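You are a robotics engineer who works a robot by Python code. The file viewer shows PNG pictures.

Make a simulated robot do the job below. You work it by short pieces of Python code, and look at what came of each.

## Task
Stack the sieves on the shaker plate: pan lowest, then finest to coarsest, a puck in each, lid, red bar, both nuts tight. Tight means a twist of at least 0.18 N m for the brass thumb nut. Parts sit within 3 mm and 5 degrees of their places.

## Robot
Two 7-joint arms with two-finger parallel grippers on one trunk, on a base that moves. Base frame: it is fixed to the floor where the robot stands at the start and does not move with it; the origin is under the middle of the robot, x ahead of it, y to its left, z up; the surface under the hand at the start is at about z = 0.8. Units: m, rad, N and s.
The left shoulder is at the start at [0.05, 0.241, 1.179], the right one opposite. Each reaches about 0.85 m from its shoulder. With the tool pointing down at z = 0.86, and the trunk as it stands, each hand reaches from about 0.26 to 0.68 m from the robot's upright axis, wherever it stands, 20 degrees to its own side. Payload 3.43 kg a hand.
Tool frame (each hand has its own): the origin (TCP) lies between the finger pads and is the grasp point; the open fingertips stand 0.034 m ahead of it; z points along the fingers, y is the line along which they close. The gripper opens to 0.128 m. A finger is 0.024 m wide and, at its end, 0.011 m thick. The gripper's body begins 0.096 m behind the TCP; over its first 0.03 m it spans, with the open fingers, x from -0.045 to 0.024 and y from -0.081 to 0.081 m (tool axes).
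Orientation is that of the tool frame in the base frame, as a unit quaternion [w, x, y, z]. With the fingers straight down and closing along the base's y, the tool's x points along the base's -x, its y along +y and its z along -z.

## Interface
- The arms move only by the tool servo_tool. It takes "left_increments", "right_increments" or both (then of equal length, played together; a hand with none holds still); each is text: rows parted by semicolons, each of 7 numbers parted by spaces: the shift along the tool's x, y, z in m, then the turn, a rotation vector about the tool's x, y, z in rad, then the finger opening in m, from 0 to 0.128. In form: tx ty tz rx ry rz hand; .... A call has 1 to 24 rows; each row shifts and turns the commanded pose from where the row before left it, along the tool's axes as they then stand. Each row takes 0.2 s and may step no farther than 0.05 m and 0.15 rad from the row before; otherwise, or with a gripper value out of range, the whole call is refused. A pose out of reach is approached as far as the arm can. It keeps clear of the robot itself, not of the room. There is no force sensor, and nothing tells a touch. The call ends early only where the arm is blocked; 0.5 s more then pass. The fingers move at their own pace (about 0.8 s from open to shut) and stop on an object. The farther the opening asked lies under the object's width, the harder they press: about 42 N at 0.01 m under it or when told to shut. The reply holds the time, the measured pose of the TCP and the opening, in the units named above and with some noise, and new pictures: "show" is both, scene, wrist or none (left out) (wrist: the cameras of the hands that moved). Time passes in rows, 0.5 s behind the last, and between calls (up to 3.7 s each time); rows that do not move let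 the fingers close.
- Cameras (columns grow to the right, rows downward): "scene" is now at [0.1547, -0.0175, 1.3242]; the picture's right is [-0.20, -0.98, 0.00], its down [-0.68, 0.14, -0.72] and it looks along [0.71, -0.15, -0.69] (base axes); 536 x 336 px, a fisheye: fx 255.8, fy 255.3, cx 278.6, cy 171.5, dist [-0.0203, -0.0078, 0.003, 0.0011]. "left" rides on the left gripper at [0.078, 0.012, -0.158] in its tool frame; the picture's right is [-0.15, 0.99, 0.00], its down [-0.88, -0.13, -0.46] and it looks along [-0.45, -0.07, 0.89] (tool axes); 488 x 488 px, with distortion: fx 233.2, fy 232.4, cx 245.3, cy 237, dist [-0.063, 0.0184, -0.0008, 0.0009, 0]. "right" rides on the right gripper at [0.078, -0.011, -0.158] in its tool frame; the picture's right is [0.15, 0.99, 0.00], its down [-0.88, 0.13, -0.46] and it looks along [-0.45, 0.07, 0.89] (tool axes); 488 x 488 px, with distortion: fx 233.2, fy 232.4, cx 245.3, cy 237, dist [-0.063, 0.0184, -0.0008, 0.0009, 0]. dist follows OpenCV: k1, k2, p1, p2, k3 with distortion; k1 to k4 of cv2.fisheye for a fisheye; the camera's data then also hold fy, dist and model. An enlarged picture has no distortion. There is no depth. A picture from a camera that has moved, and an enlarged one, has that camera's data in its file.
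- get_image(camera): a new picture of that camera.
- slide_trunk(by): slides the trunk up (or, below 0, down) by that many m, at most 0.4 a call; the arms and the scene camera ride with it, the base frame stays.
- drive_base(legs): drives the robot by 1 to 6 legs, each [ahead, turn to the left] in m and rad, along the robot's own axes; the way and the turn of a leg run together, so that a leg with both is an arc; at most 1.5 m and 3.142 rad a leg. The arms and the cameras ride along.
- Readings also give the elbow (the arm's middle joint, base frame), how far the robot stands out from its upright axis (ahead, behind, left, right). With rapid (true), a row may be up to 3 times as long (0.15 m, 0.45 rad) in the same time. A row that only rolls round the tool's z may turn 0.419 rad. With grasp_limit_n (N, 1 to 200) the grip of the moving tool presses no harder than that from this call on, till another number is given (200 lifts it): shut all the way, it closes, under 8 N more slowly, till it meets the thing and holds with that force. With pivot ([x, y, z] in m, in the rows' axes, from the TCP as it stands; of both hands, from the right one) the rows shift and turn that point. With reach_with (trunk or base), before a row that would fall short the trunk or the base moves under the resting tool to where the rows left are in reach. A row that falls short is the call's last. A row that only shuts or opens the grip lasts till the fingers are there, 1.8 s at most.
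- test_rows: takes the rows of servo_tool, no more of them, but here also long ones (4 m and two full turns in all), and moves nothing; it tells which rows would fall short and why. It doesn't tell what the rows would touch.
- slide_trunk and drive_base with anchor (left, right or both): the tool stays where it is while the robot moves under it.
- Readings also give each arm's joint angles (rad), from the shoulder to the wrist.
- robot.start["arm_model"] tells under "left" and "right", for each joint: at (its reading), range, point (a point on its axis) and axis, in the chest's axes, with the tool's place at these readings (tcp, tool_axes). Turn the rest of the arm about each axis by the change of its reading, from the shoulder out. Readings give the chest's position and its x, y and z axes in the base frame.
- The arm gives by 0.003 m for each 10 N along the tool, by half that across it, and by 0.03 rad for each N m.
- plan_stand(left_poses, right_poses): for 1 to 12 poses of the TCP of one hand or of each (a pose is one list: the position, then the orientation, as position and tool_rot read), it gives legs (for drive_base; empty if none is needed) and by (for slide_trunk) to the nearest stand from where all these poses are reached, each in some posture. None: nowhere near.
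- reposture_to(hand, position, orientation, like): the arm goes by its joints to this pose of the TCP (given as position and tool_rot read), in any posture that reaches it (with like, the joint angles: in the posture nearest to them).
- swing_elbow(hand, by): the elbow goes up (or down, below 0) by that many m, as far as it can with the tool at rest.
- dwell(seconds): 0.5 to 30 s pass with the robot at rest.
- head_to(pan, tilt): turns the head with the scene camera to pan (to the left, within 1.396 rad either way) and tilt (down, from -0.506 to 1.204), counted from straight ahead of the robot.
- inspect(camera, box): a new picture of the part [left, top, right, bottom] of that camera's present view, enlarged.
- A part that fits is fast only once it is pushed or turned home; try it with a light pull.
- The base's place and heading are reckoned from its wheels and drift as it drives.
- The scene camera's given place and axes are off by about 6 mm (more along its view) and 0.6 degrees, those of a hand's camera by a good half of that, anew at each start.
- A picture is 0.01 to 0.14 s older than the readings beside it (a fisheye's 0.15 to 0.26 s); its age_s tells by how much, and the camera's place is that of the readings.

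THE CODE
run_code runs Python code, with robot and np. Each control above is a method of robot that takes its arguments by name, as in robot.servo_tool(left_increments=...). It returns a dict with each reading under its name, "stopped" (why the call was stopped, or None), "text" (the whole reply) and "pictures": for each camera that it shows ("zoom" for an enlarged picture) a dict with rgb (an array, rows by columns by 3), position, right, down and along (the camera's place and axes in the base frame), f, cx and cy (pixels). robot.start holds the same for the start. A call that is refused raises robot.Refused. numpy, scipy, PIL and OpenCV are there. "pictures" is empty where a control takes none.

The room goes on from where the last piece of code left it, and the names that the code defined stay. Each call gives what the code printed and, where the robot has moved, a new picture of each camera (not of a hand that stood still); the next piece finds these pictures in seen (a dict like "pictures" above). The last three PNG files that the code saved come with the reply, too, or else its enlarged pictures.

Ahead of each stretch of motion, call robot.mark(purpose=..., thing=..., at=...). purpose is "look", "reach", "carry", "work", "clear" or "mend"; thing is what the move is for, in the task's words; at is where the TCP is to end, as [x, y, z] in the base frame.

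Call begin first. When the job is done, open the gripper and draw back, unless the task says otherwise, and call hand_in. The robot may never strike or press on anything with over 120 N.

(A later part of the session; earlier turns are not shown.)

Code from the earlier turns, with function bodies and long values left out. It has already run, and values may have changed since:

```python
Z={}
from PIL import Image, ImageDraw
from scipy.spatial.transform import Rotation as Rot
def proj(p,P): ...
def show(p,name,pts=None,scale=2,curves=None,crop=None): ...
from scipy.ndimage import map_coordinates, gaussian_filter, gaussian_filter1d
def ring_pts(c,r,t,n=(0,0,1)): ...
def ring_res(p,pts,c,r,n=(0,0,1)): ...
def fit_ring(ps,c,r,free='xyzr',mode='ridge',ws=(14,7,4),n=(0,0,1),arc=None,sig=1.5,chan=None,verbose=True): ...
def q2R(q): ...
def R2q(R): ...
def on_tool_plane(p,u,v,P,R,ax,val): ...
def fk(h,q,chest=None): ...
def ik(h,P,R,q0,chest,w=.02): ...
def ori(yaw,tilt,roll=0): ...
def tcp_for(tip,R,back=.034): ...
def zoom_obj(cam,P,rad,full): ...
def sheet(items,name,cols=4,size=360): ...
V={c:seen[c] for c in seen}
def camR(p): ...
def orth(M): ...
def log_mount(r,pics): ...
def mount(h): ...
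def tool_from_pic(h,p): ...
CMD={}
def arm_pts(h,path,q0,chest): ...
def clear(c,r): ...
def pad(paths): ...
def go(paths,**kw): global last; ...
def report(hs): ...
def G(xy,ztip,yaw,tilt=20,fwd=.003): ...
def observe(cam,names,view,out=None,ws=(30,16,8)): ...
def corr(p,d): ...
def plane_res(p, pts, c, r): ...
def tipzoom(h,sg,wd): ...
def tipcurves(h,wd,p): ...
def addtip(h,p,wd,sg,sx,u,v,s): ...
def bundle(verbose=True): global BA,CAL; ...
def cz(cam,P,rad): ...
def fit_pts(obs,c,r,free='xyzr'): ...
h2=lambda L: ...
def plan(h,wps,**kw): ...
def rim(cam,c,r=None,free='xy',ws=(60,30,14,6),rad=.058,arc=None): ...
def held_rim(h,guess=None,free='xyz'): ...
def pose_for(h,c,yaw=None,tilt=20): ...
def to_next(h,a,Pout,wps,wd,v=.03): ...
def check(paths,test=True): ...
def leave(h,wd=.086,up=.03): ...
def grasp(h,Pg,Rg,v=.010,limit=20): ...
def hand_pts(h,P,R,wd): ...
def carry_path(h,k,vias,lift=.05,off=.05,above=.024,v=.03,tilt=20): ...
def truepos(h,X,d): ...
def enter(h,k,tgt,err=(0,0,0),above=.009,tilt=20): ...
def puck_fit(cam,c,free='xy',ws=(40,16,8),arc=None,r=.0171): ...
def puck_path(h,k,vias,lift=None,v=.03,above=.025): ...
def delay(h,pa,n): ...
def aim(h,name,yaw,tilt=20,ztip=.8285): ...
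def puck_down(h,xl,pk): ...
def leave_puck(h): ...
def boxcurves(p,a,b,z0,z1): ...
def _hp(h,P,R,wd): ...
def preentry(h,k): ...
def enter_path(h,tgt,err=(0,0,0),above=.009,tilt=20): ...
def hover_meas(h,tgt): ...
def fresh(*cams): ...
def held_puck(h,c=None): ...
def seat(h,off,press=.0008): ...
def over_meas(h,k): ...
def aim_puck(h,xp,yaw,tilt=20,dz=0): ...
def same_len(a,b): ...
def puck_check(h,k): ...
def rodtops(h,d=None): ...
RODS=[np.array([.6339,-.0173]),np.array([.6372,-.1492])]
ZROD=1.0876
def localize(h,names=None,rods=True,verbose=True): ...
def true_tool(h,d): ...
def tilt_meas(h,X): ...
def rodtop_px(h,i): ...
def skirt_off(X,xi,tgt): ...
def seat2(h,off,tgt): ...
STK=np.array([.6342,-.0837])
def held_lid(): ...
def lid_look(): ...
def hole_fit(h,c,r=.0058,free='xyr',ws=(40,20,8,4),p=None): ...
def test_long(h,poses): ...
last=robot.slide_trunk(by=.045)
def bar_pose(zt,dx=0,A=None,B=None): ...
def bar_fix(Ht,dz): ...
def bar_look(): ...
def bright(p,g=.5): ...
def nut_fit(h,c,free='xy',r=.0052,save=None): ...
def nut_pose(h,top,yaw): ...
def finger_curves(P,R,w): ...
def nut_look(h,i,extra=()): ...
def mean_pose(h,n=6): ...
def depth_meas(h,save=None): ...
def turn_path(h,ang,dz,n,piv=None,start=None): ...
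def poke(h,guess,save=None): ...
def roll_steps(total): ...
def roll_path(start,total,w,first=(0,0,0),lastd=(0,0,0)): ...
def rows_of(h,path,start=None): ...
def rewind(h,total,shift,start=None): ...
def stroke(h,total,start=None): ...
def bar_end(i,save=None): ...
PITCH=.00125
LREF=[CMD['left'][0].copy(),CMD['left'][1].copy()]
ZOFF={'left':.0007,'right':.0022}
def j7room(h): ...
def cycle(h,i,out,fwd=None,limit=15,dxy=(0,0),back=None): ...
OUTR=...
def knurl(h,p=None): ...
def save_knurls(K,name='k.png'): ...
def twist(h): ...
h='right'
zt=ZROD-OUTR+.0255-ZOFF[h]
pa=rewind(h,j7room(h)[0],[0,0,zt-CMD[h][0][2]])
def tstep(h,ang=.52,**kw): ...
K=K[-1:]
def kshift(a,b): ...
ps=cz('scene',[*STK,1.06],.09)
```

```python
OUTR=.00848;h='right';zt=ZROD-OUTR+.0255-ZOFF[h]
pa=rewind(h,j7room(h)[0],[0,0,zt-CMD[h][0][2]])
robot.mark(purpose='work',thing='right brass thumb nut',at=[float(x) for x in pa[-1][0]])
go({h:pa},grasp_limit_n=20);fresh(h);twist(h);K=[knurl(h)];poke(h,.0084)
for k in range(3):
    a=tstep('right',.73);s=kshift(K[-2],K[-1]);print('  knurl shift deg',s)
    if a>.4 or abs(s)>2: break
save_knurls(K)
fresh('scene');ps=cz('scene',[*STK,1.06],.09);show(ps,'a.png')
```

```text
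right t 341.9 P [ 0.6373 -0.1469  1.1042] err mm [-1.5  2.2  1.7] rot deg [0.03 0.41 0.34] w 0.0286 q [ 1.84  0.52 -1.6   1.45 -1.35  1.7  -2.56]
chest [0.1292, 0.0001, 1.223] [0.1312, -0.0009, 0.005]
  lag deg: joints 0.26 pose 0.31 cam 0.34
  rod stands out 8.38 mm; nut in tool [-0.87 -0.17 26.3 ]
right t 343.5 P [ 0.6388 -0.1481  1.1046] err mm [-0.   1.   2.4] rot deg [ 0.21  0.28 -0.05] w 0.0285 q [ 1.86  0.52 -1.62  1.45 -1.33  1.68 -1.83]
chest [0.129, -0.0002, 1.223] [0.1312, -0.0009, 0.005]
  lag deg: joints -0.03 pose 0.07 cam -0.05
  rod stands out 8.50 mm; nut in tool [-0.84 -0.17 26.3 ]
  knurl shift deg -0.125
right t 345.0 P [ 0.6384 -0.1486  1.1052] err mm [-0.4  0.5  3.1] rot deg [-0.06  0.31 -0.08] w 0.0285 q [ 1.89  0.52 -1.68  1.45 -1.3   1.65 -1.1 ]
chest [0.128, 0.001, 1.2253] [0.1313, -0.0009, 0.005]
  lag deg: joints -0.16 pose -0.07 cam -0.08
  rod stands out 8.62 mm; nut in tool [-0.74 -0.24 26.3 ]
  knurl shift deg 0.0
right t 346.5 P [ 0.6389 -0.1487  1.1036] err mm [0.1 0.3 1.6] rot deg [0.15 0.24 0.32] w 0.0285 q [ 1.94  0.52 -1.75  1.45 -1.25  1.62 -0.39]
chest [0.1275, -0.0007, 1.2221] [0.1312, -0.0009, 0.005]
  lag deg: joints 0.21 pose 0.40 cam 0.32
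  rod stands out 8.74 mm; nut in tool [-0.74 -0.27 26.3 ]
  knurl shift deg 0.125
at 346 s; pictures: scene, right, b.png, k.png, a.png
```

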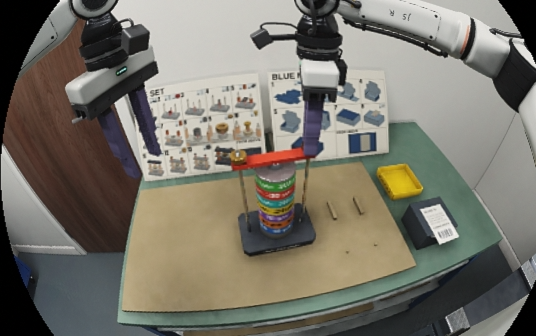

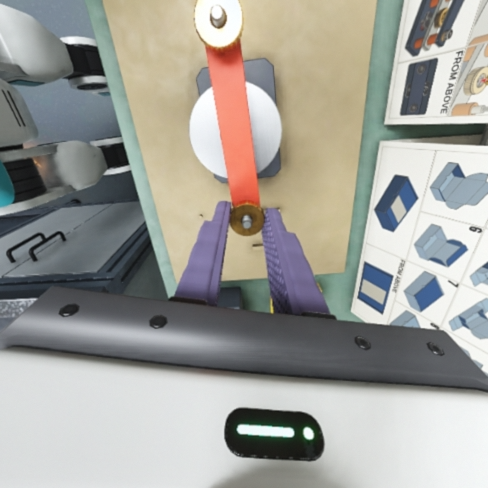

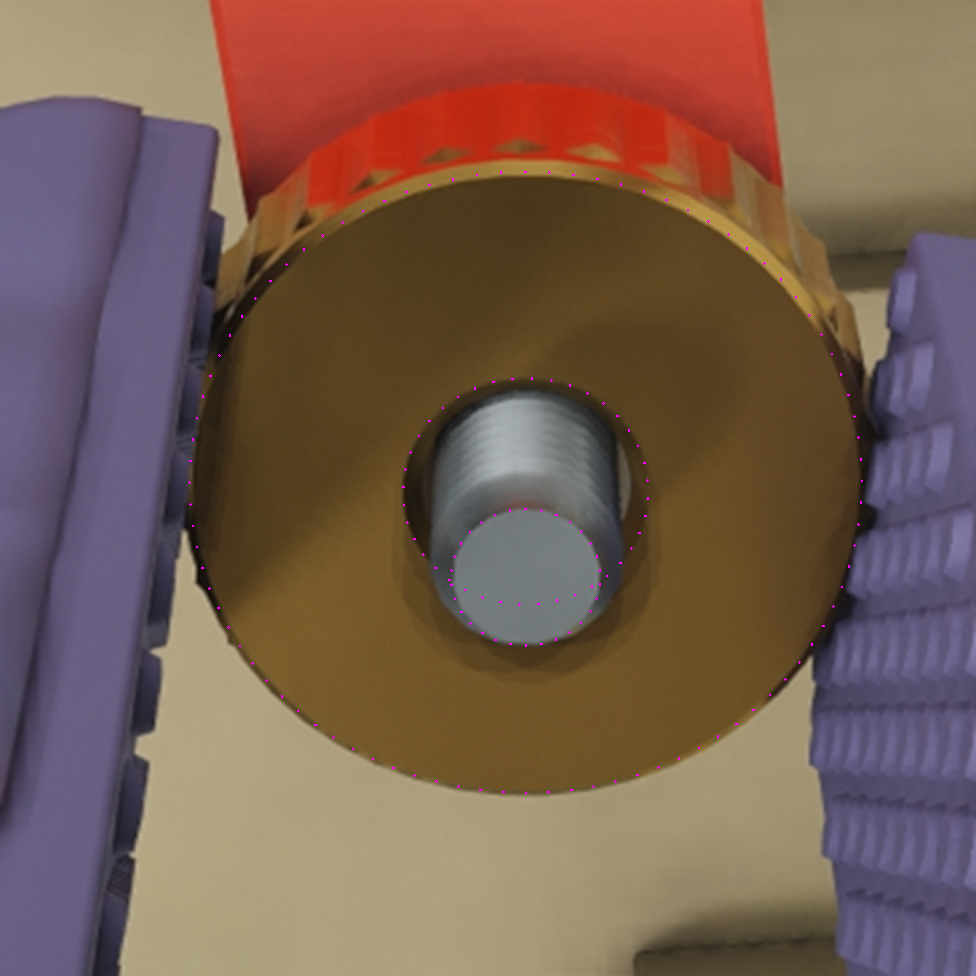

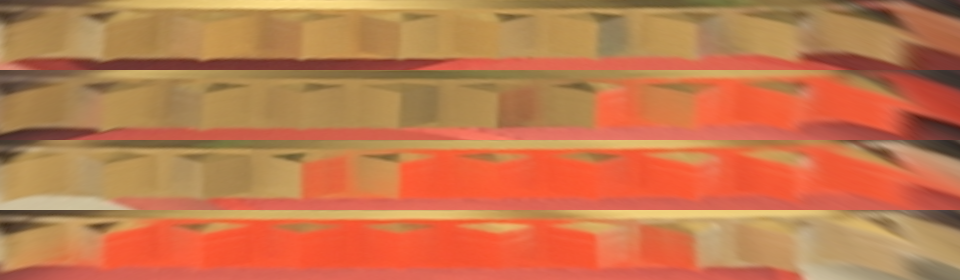

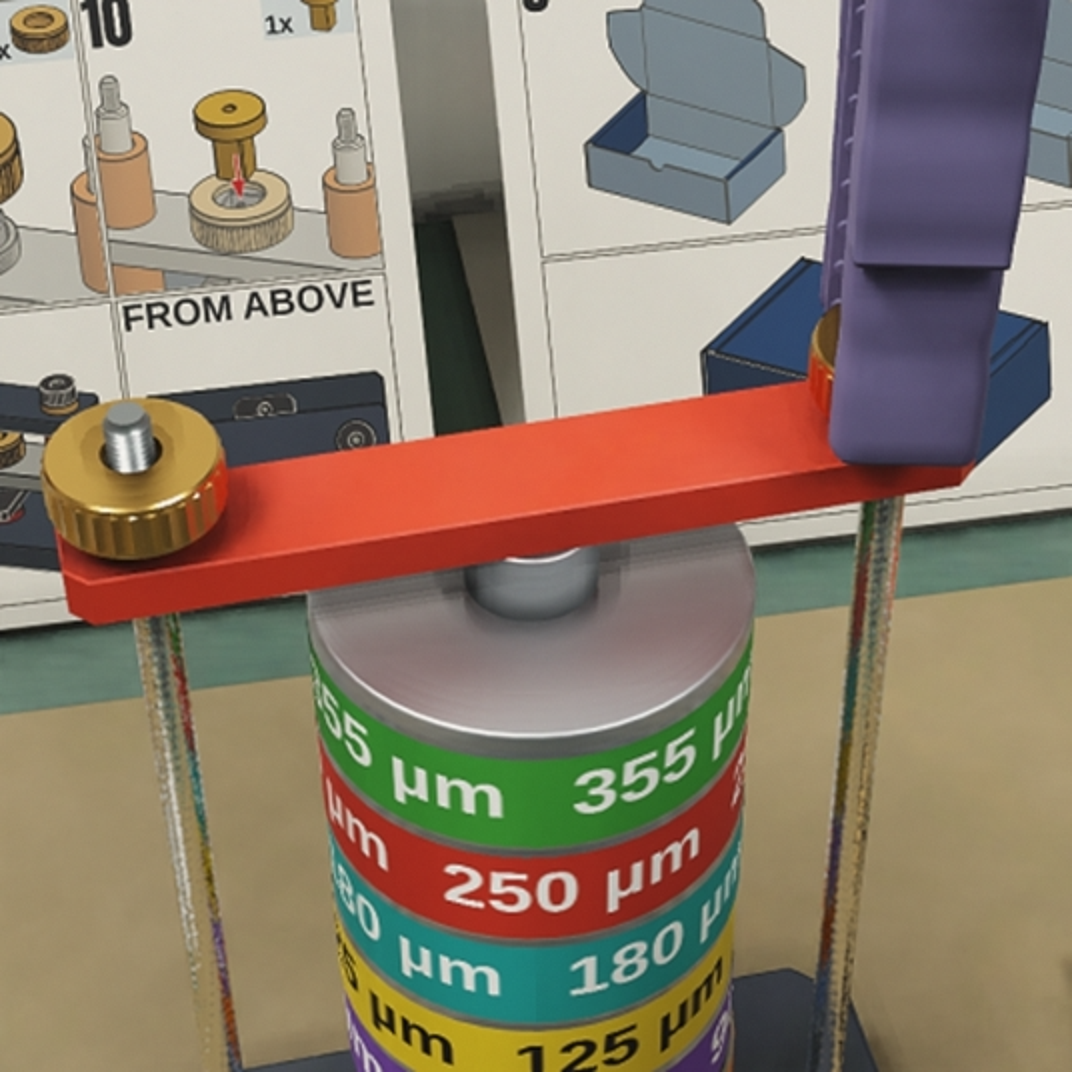

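```python
K=K[-1:]
for k in range(4):
    a=tstep('right',.73);s=kshift(K[-2],K[-1]);print('  knurl shift deg',s)
    if a>.6 or abs(s)>2: break
save_knurls(K)
fresh('scene');ps=cz('scene',[*STK,1.06],.09);show(ps,'a.png')
```

```text
right t 348.1 P [ 0.6384 -0.1492  1.1045] err mm [-0.4 -0.1  2.6] rot deg [0.19 0.1  0.3 ] w 0.0285 q [ 1.98  0.51 -1.82  1.46 -1.2   1.57  0.33]
chest [0.1287, -0.0002, 1.2239] [0.1313, -0.0009, 0.005]
  lag deg: joints 0.16 pose 0.22 cam 0.30
  rod stands out 8.83 mm; nut in tool [-0.73 -0.27 26.3 ]
  knurl shift deg -0.25
right t 349.6 P [ 0.6375 -0.1484  1.1047] err mm [-1.3  0.6  3. ] rot deg [0.26 0.24 0.35] w 0.0285 q [ 2.02  0.5  -1.88  1.45 -1.16  1.54  1.04]
chest [0.1288, -0.0001, 1.2237] [0.1313, -0.0009, 0.005]
  lag deg: joints 0.26 pose 0.33 cam 0.35
  rod stands out 9.03 mm; nut in tool [-0.85 -0.25 26.3 ]
  knurl shift deg -0.625
right t 351.1 P [ 0.638  -0.1492  1.1051] err mm [-0.8 -0.2  3.5] rot deg [-0.23  0.17  0.36] w 0.028 q [ 2.08  0.48 -1.97  1.45 -1.1   1.49  1.75]
chest [0.1289, -0.0006, 1.2234] [0.1312, -0.0009, 0.005]
  lag deg: joints 0.34 pose 0.32 cam 0.36
  rod stands out 9.19 mm; nut in tool [-2.58 -0.19 26.3 ]
  knurl shift deg -3.5
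at 351 s; pictures: scene, right, b.png, k.png, a.png
```

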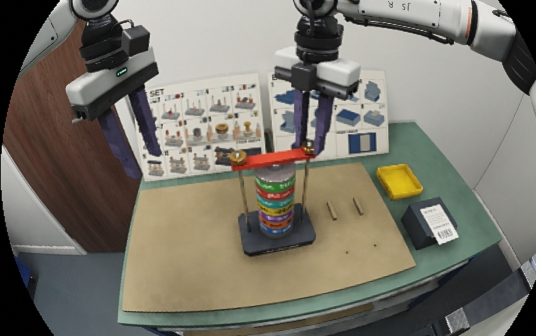

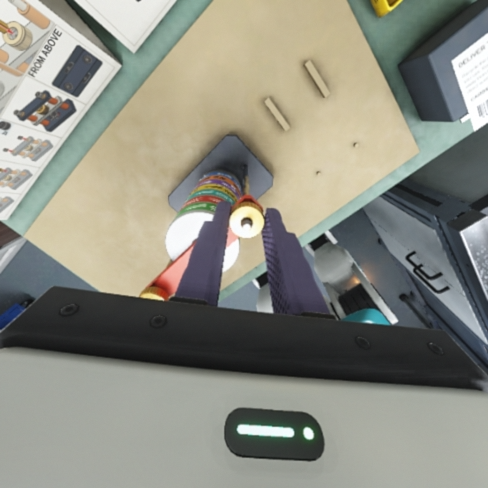

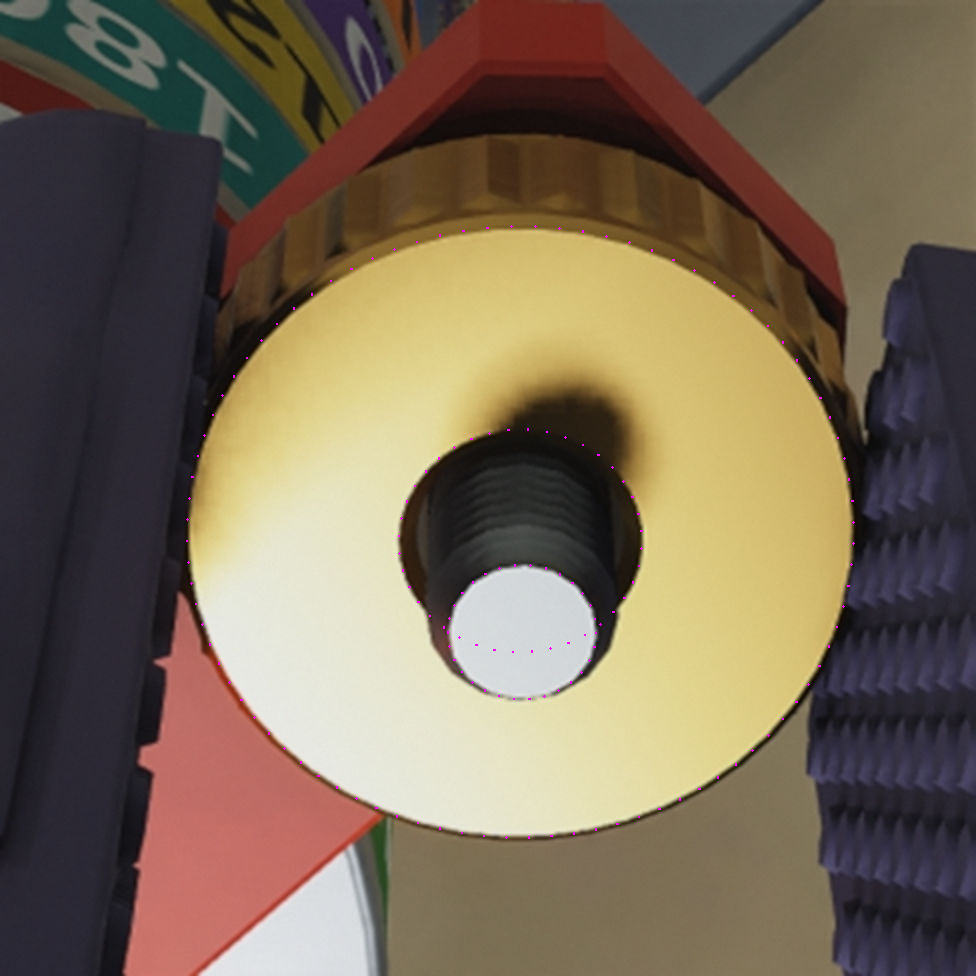

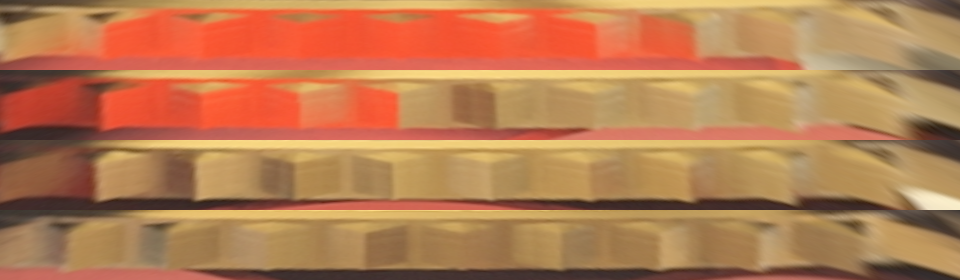

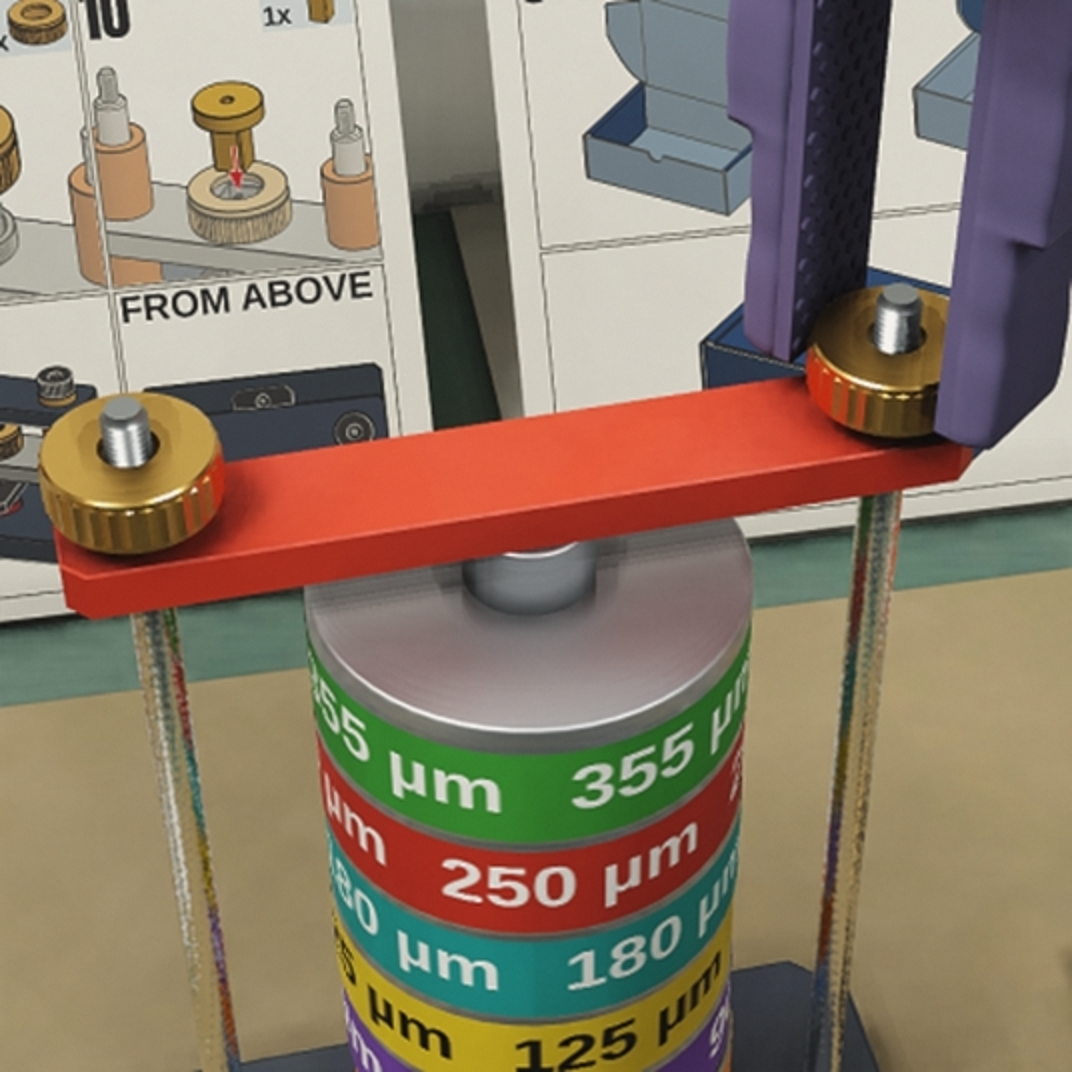

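```python
K=K[-1:]
h='right';Pc,Rc,_=CMD[h]
s0=(Pc+Rc@[.0014,0,0],Rc,0.)
pa=[s0]+turn_path(h,1.15,-.0002,9,[-.0014,0,0],start=s0)
robot.mark(purpose='work',thing='right brass thumb nut',at=[float(x) for x in pa[-1][0]])
go({h:pa},grasp_limit_n=30);fresh(h);twist(h);K.append(knurl(h));poke(h,.0093,'b.png');print('knurl shift',kshift(K[-2],K[-1]))
save_knurls(K)
fresh('scene');ps=cz('scene',[*STK,1.06],.09);show(ps,'a.png')
Z['tight_r']=V['right'];qR_t=np.array(last['right_joint angles'])
```

```text
right t 353.5 P [ 0.6367 -0.1497  1.1047] err mm [-1.5  0.6  3.4] rot deg [-0.05  0.26  0.44] w 0.0285 q [ 2.18  0.44 -2.13  1.46 -0.98  1.4   2.84]
chest [0.1285, 0.0002, 1.2244] [0.1313, -0.0009, 0.005]
  lag deg: joints 0.46 pose 0.48 cam 0.44
  rod stands out 9.20 mm; nut in tool [-2.78 -0.29 26.3 ]
knurl shift 4.5
at 354 s; pictures: scene, right, b.png, k.png, a.png
```

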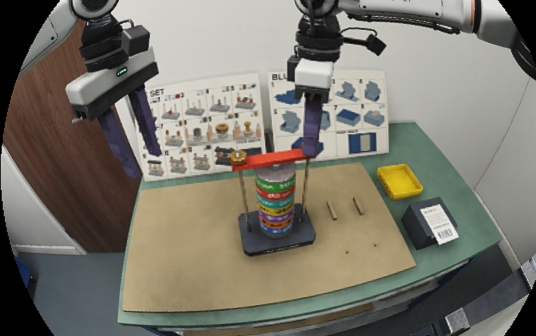

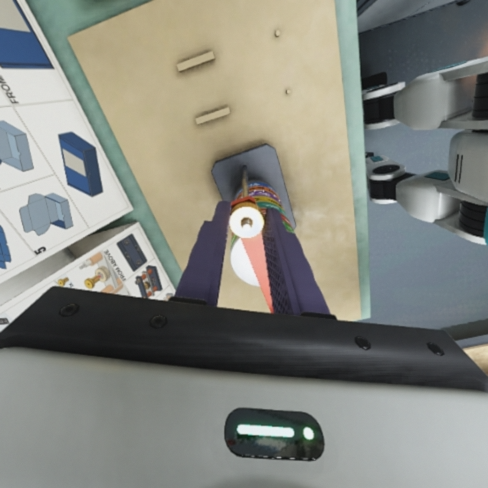

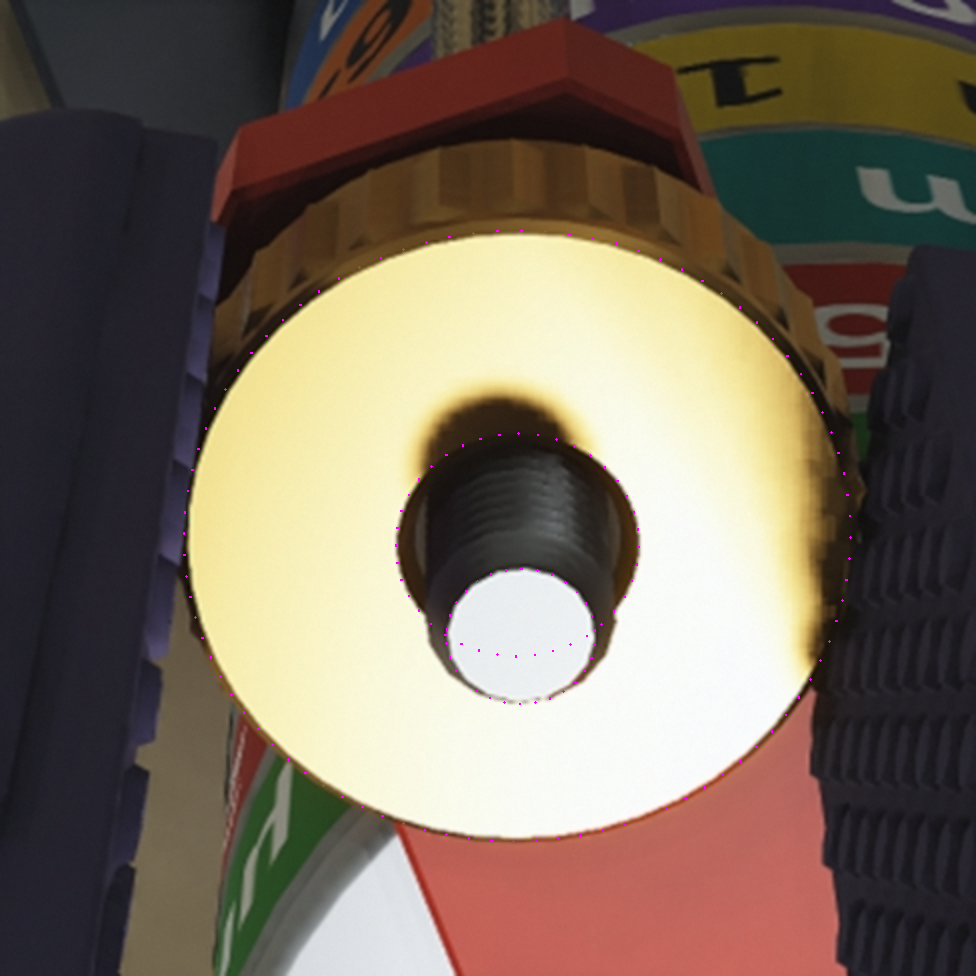

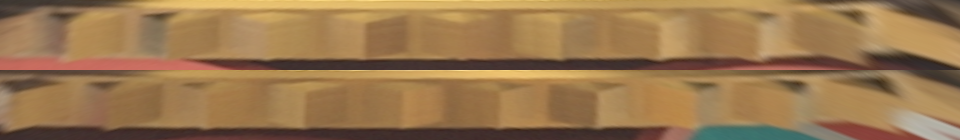

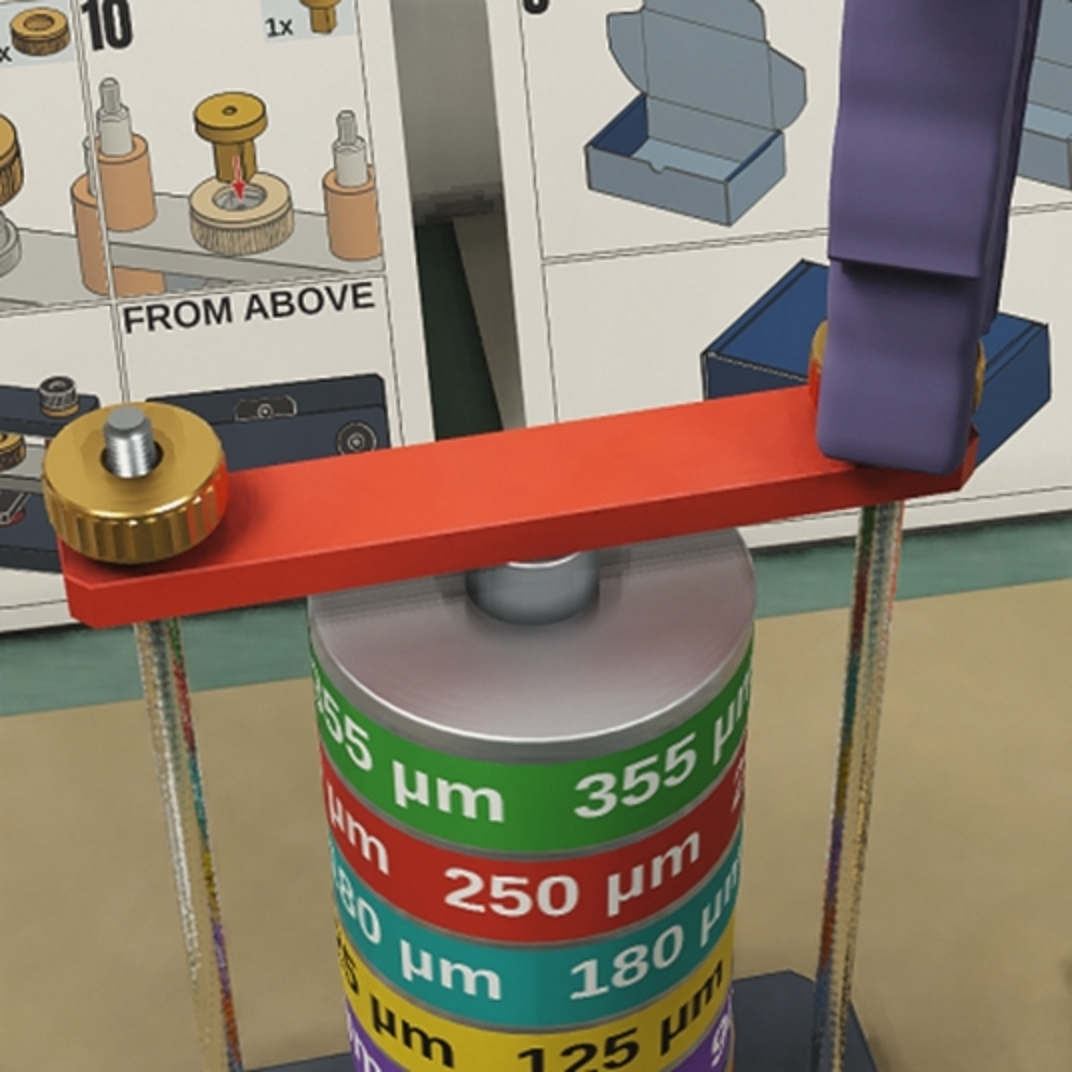

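```python
h='right';Pc,Rc,_=CMD[h];sh=Rc@[-.0014,0,0];sh[2]=ZROD-.0092+.0250-ZOFF[h]-Pc[2]
pa=rewind(h,2.0,sh)
robot.mark(purpose='work',thing='right brass thumb nut',at=[float(x) for x in pa[-1][0]])
go({h:pa},grasp_limit_n=42);fresh(h);twist(h);K=[knurl(h)];poke(h,.0092)
for k in range(2):
    a=tstep('right',.31);s=kshift(K[-2],K[-1]);print('  knurl shift deg',s)
    if a>.9 or abs(s)>2.5: break
save_knurls(K)
fresh('scene');ps=cz('scene',[*STK,1.06],.09);show(ps,'a.png')
```

```text
right t 357.1 P [ 0.6389 -0.149   1.1053] err mm [0.1 0.  4.1] rot deg [ 0.03 -0.07  0.28] w 0.0277 q [ 2.02  0.5  -1.87  1.46 -1.18  1.54  0.93]
chest [0.1295, -0.0, 1.2245] [0.1313, -0.0009, 0.005]
  lag deg: joints 0.16 pose 0.34 cam 0.28
  rod stands out 9.27 mm; nut in tool [-1.84 -0.28 26.3 ]
right t 358.1 P [ 0.6387 -0.1487  1.1051] err mm [-0.1  0.4  4. ] rot deg [-0.04 -0.14  0.42] w 0.0278 q [ 2.03  0.5  -1.89  1.46 -1.16  1.53  1.23]
chest [0.1295, 0.0002, 1.2245] [0.1313, -0.0009, 0.005]
  lag deg: joints 0.33 pose 0.35 cam 0.42
  rod stands out 9.20 mm; nut in tool [-1.76 -0.25 26.3 ]
  knurl shift deg -5.75
at 358 s; pictures: scene, right, b.png, k.png, a.png
```

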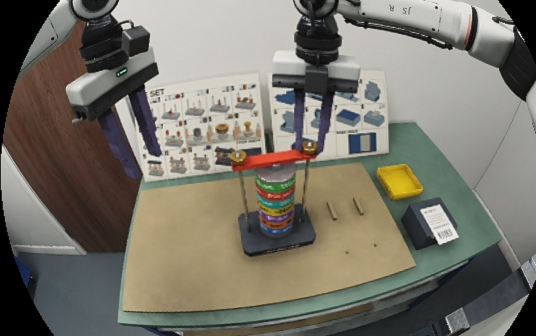

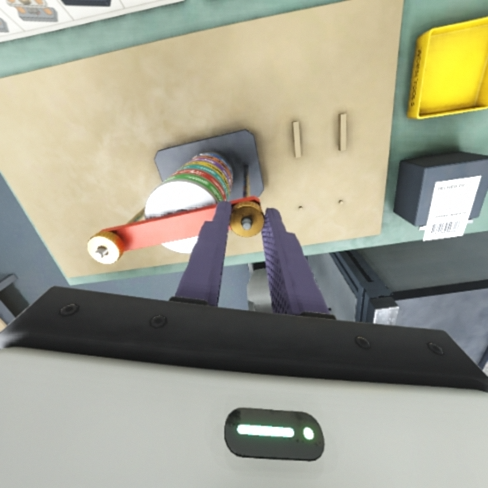

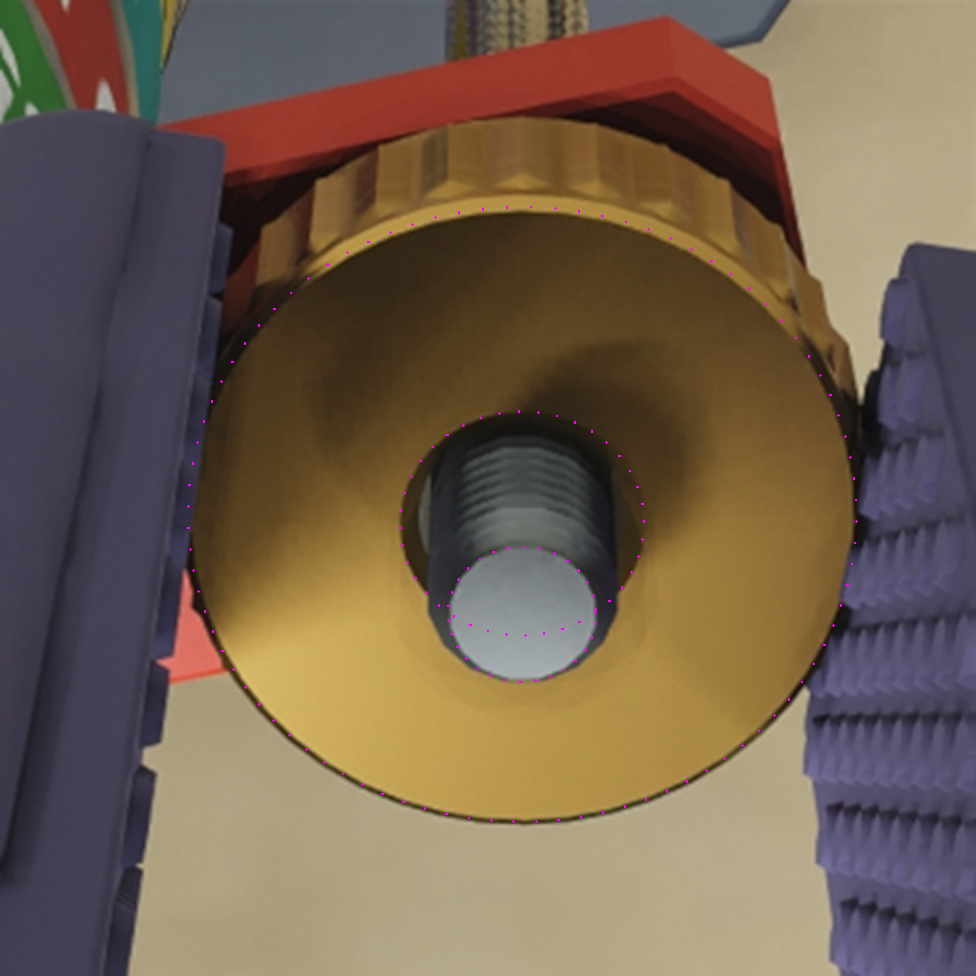

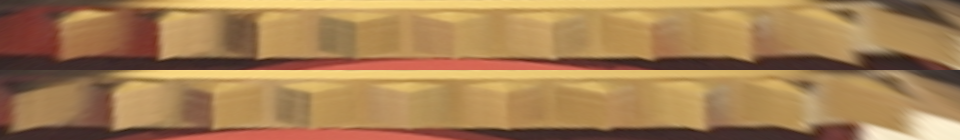

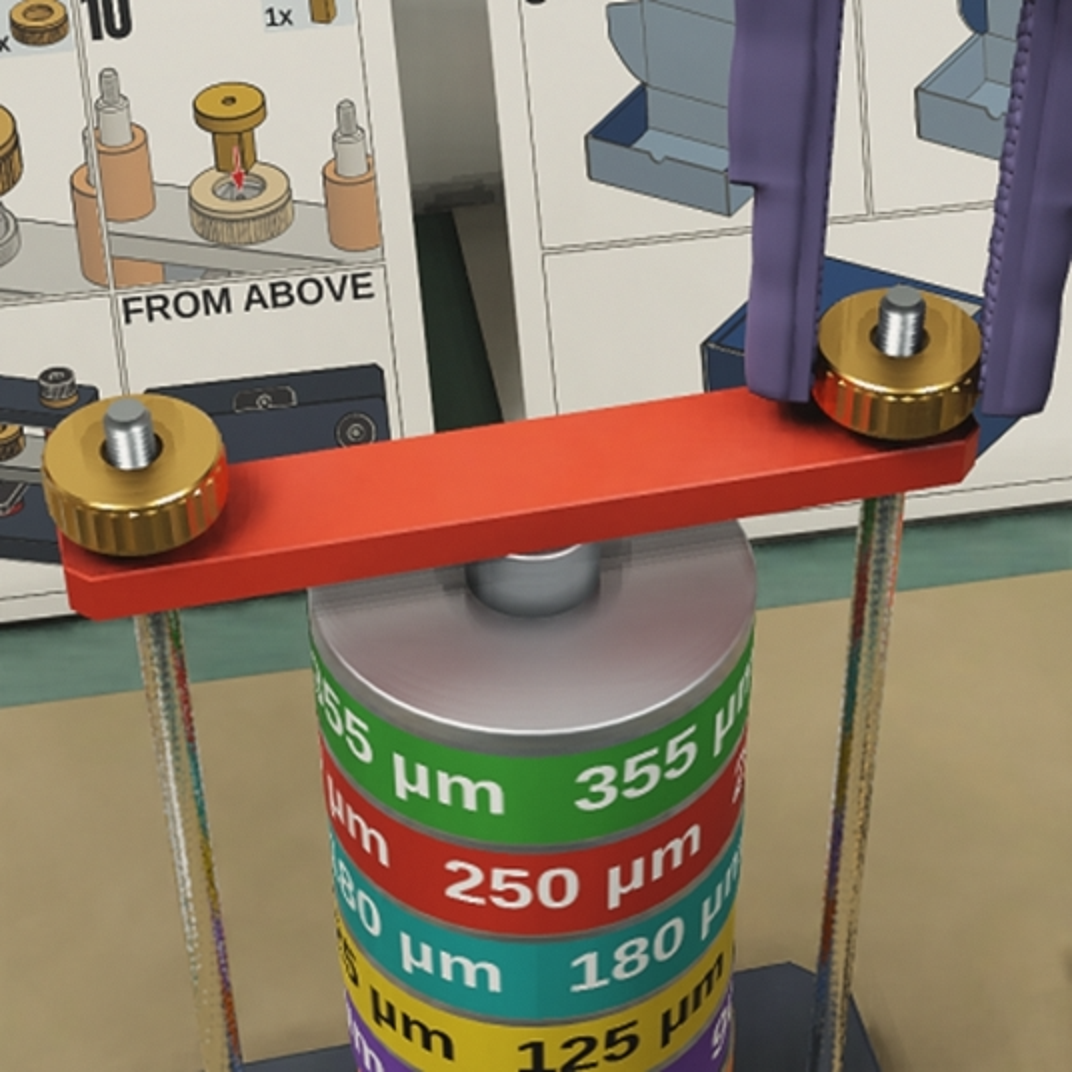

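```python
P,R,_=CMD['right']
op=[(P,R,.044)]*3
RPARK=np.array([.53,-.31,1.16])
pr=op+plan('right',[(P+[0,0,.042],R,.044),(RPARK,R,.044)],v=.028,start=op[-1])
PL,RL=LREF;PL=PL.copy();print(PL)
pl=plan('left',[(PL+[0,0,.04],RL,.044)],v=.03)
pl=delay('left',pl,len(pr)-len(pl))
pl+=plan('left',[(PL,RL,.044)],v=.010,start=pl[-1])
if check({'left':pl,'right':pr}):
    robot.mark(purpose='reach',thing='left brass thumb nut',at=[float(x) for x in PL])
    go({'left':pl,'right':pr})
    fresh('scene','left');poke('left',.0082,'b.png')
    ps=cz('scene',[*STK,1.06],.09);show(ps,'a.png')
    ps=cz('scene',[*RODS[1],1.072],.02);Z['nutR_after']=ps;show(ps,'c.png')
```

```text
[ 0.63507498 -0.01745297  1.10435947]
left 19 rows; rods mm [126, 126, 126, 126, 126, 126, 111, 85, 60, 37, 22, 22, 26, 23, 19, 16, 16, 16, 16] stack 144 q [ 1.84  0.05 -1.6   1.12  1.82 -1.67  2.1 ] ikerr 0.0
right 13 rows; rods mm [16, 16, 16, 16, 18, 16, 27, 49, 74, 100, 127, 148, 159, 159, 159, 159, 159, 159, 159] stack 141 q [ 2.28  1.07 -1.89  1.86 -1.16  1.77  1.13] ikerr 0.0
hand-hand 0.124 18
every row is in reach
left t 362.7 P [ 0.6334 -0.0186  1.1047] err mm [-1.7 -1.2  0.4] rot deg [-0.13 -0.06 -0.03] w 0.0445 q [ 1.83  0.05 -1.59  1.13  1.81 -1.68  2.1 ]
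right t 362.7 P [ 0.5286 -0.3108  1.1646] err mm [-1.4 -0.8  4.6] rot deg [-0.03 -0.07  0.33] w 0.0439 q [ 2.32  1.07 -1.92  1.86 -1.15  1.77  1.12]
chest [0.1295, -0.0002, 1.2241] [0.1313, -0.0009, 0.005]
  rod stands out 8.31 mm; nut in tool [-2.44  0.14 27.19]
at 363 s; pictures: scene, right, left, b.png, a.png, c.png
```

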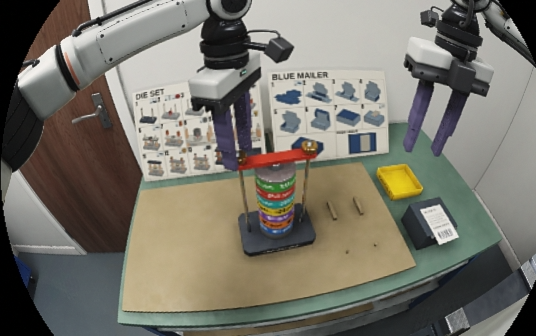

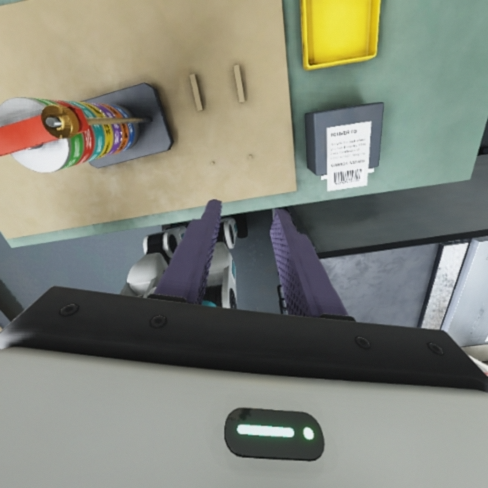

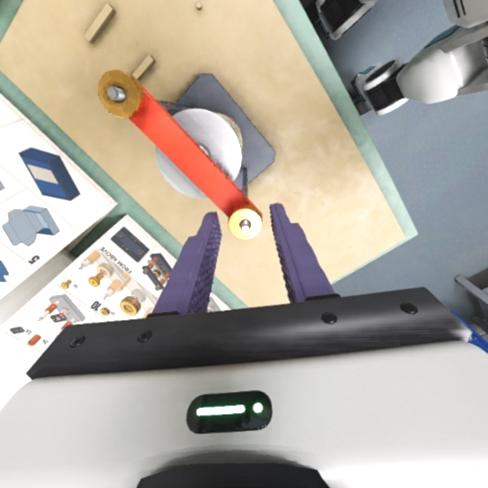

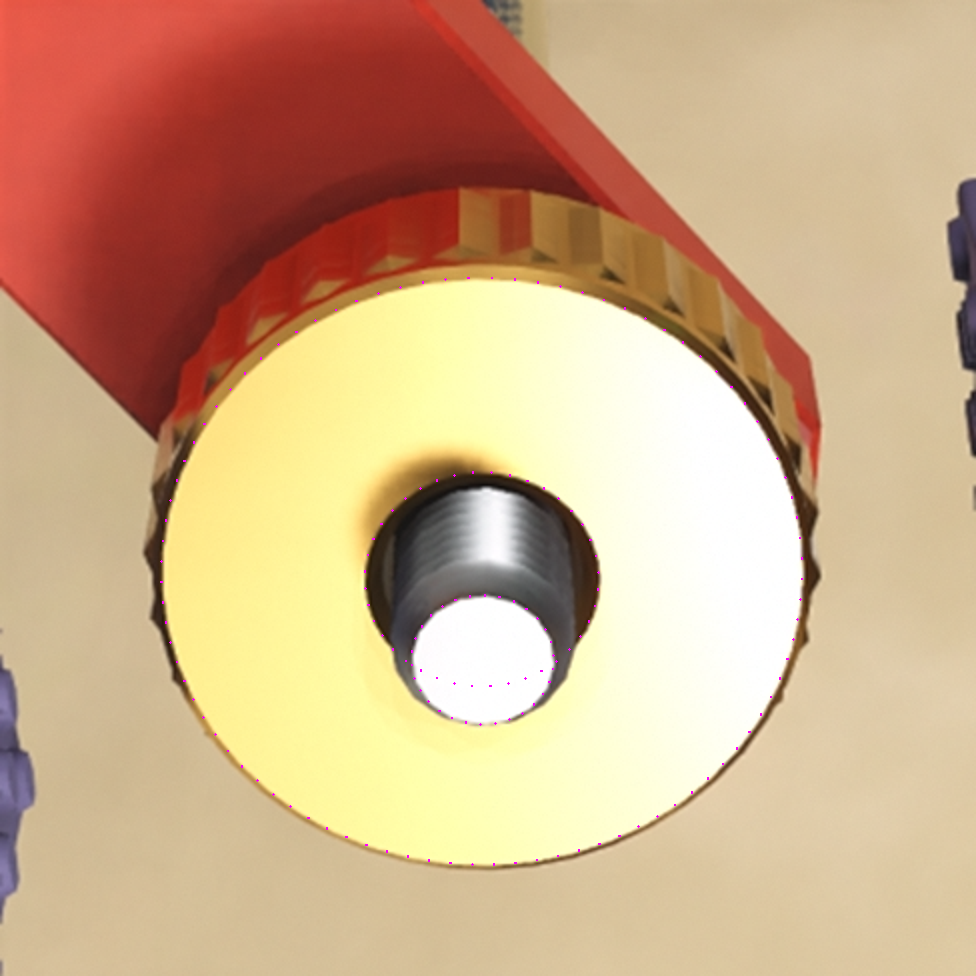

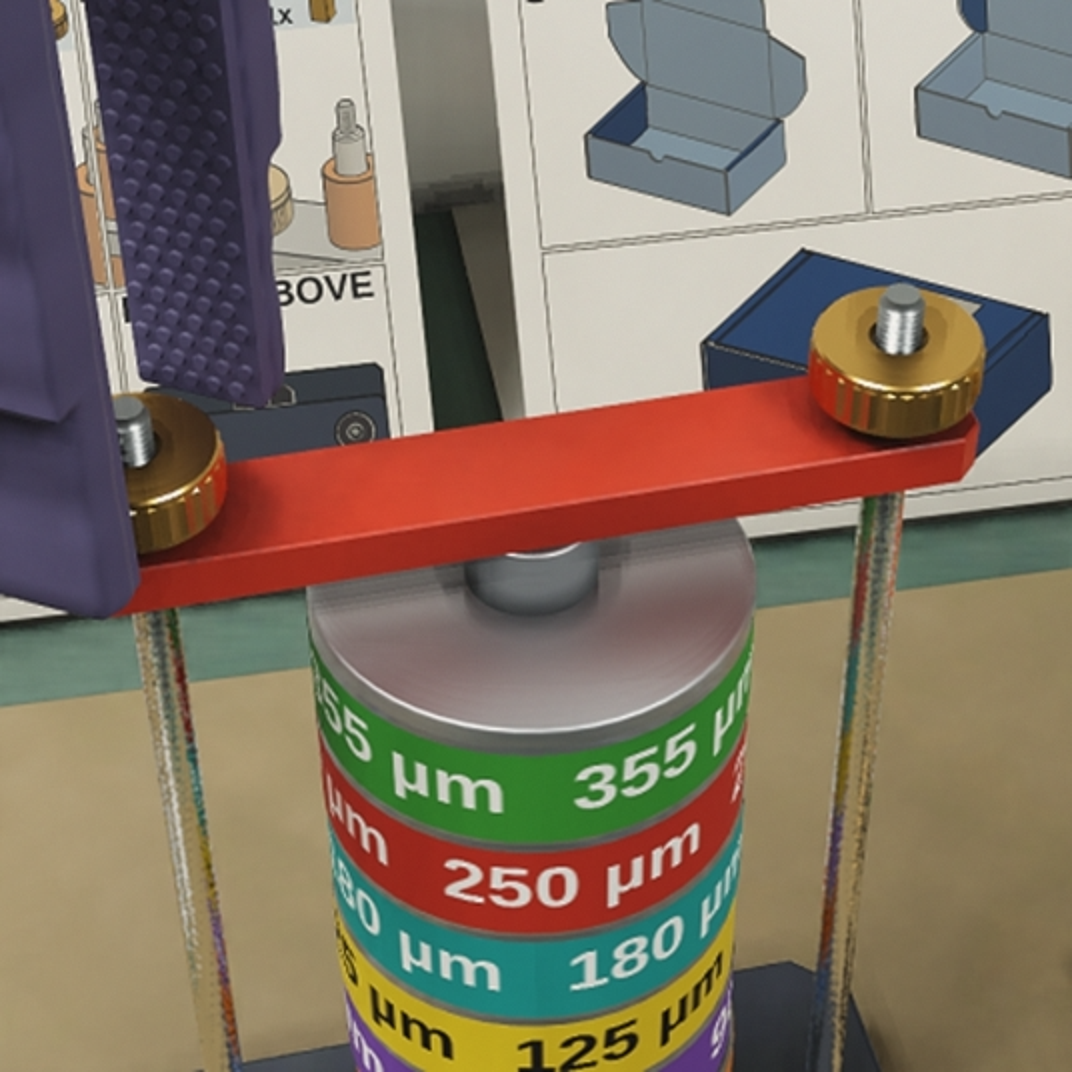

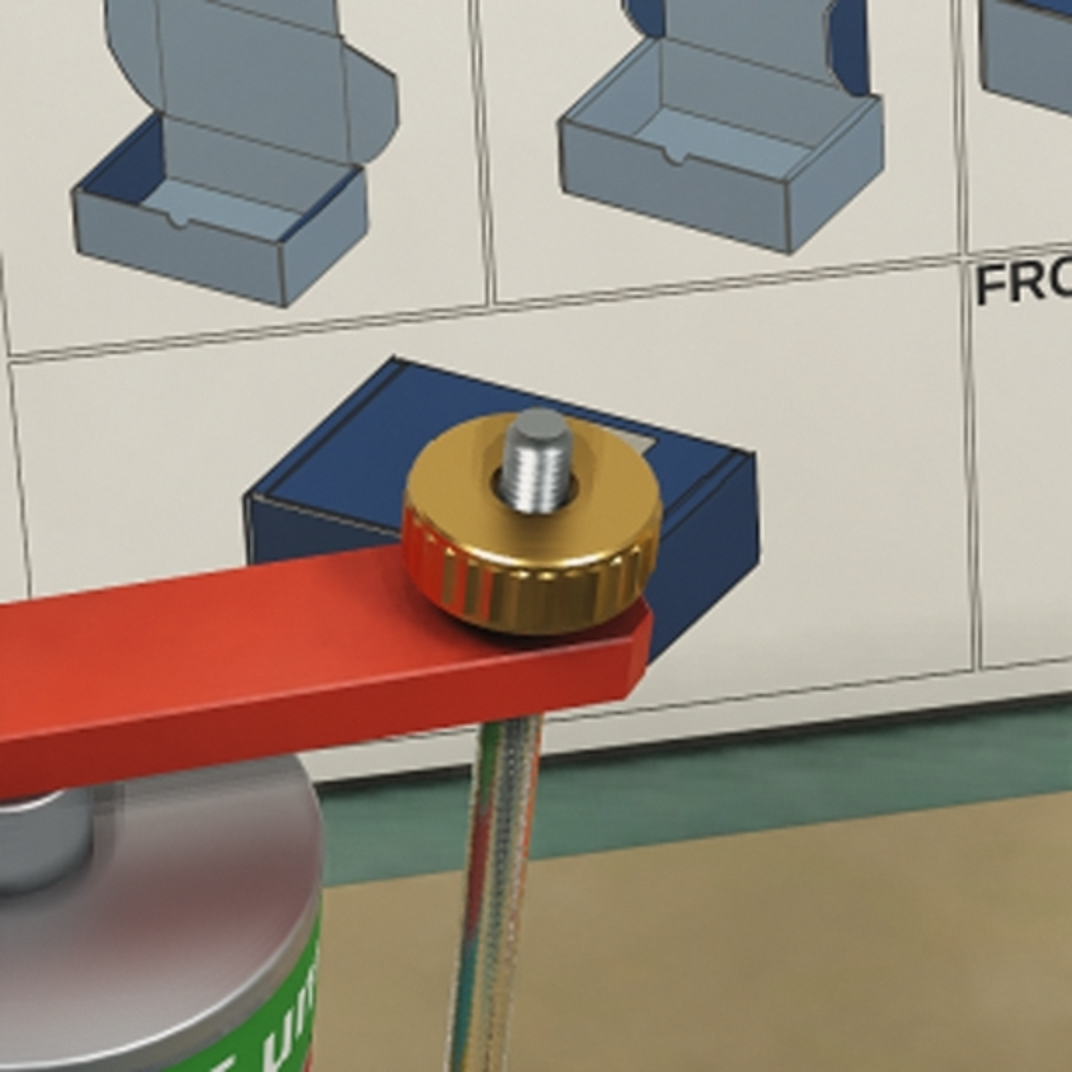

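```python
def stack_meas(p,tag,rods=(0,1)):
    off=[]
    for i in rods:
        t=fit_ring(p,[*RODS[i],ZROD],.0031,'xy',mode='color',ws=(4,2),sig=.9,verbose=False)[:3];off.append(t[:2]-RODS[i])
    off=np.mean(off,0)
    q=dict(p);q['position']=np.array(p['position'])-[*off,0]
    lid=fit_ring(q,[*STK,1.0395],.037,'z',mode='ridge',ws=(6,3),sig=1.,arc=[(120,220)],verbose=False)
    print(tag,'rod off',(off*1e3).round(2),'lid z',lid[2].round(5))
    return q
qa=stack_meas(Z['bar_seated'],'before',rods=(1,));fresh('scene');qb=stack_meas(cz('scene',[*STK,1.06],.09),'now',rods=(1,))
def strip(q,y0,xoff):
    u=np.array([RODS[1][0]-RODS[0][0],RODS[1][1]-RODS[0][1],0]);u/=np.linalg.norm(u);n=np.array([u[1],-u[0],0]);m=np.array([*(np.array(RODS[0])+RODS[1])/2,0])
    if n[0]>0:n=-n
    ss=np.linspace(-.085,.085,1000);zz=np.linspace(1.075,1.045,300)
    pts=np.array([[m+u*s+n*xoff+[0,0,z] for s in ss] for z in zz]).reshape(-1,3);uv=proj(q,pts)
    return np.stack([map_coordinates(q['rgb'][...,k].astype(float),[uv[:,1],uv[:,0]],order=3) for k in range(3)],-1).reshape(300,1000,3).clip(0,255)
A,B=strip(qa,0,.0125),strip(qb,0,.0125)
Image.fromarray(np.vstack([A,B]).astype(np.uint8)).save('a.png')
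for nm,S in(('before',A),('now',B)):
    out=[]
    for c0 in (250,350,700,780,900):
        pr_=S[:,c0-15:c0+15].mean(1);red=pr_[:,0]-pr_[:,1];g=-np.gradient(gaussian_filter1d(red,3));j=150+np.argmax(g[150:260]);out.append(round(1075-j*30/299,2))
    print(nm,'bar bottom edge z',out)
xn=fit_ring(qb,[*RODS[1],1.0785],.0142,'z',mode='color',ws=(5,3),sig=1.)
```

```text
before rod off [ 0.76 -0.52] lid z 1.03923
now rod off [ 0.76 -0.24] lid z 1.03943
before bar bottom edge z [np.float64(1053.63), np.float64(1053.73), np.float64(1053.73), np.float64(1053.73), np.float64(1053.73)]
now bar bottom edge z [np.float64(1053.63), np.float64(1053.73), np.float64(1053.93), np.float64(1054.03), np.float64(1054.13)]
  ring [ 0.6372 -0.1492  1.0785  0.0142  0.      0.    ] n 111 med 0.82 in 0.59
at 363 s; pictures: a.png
```

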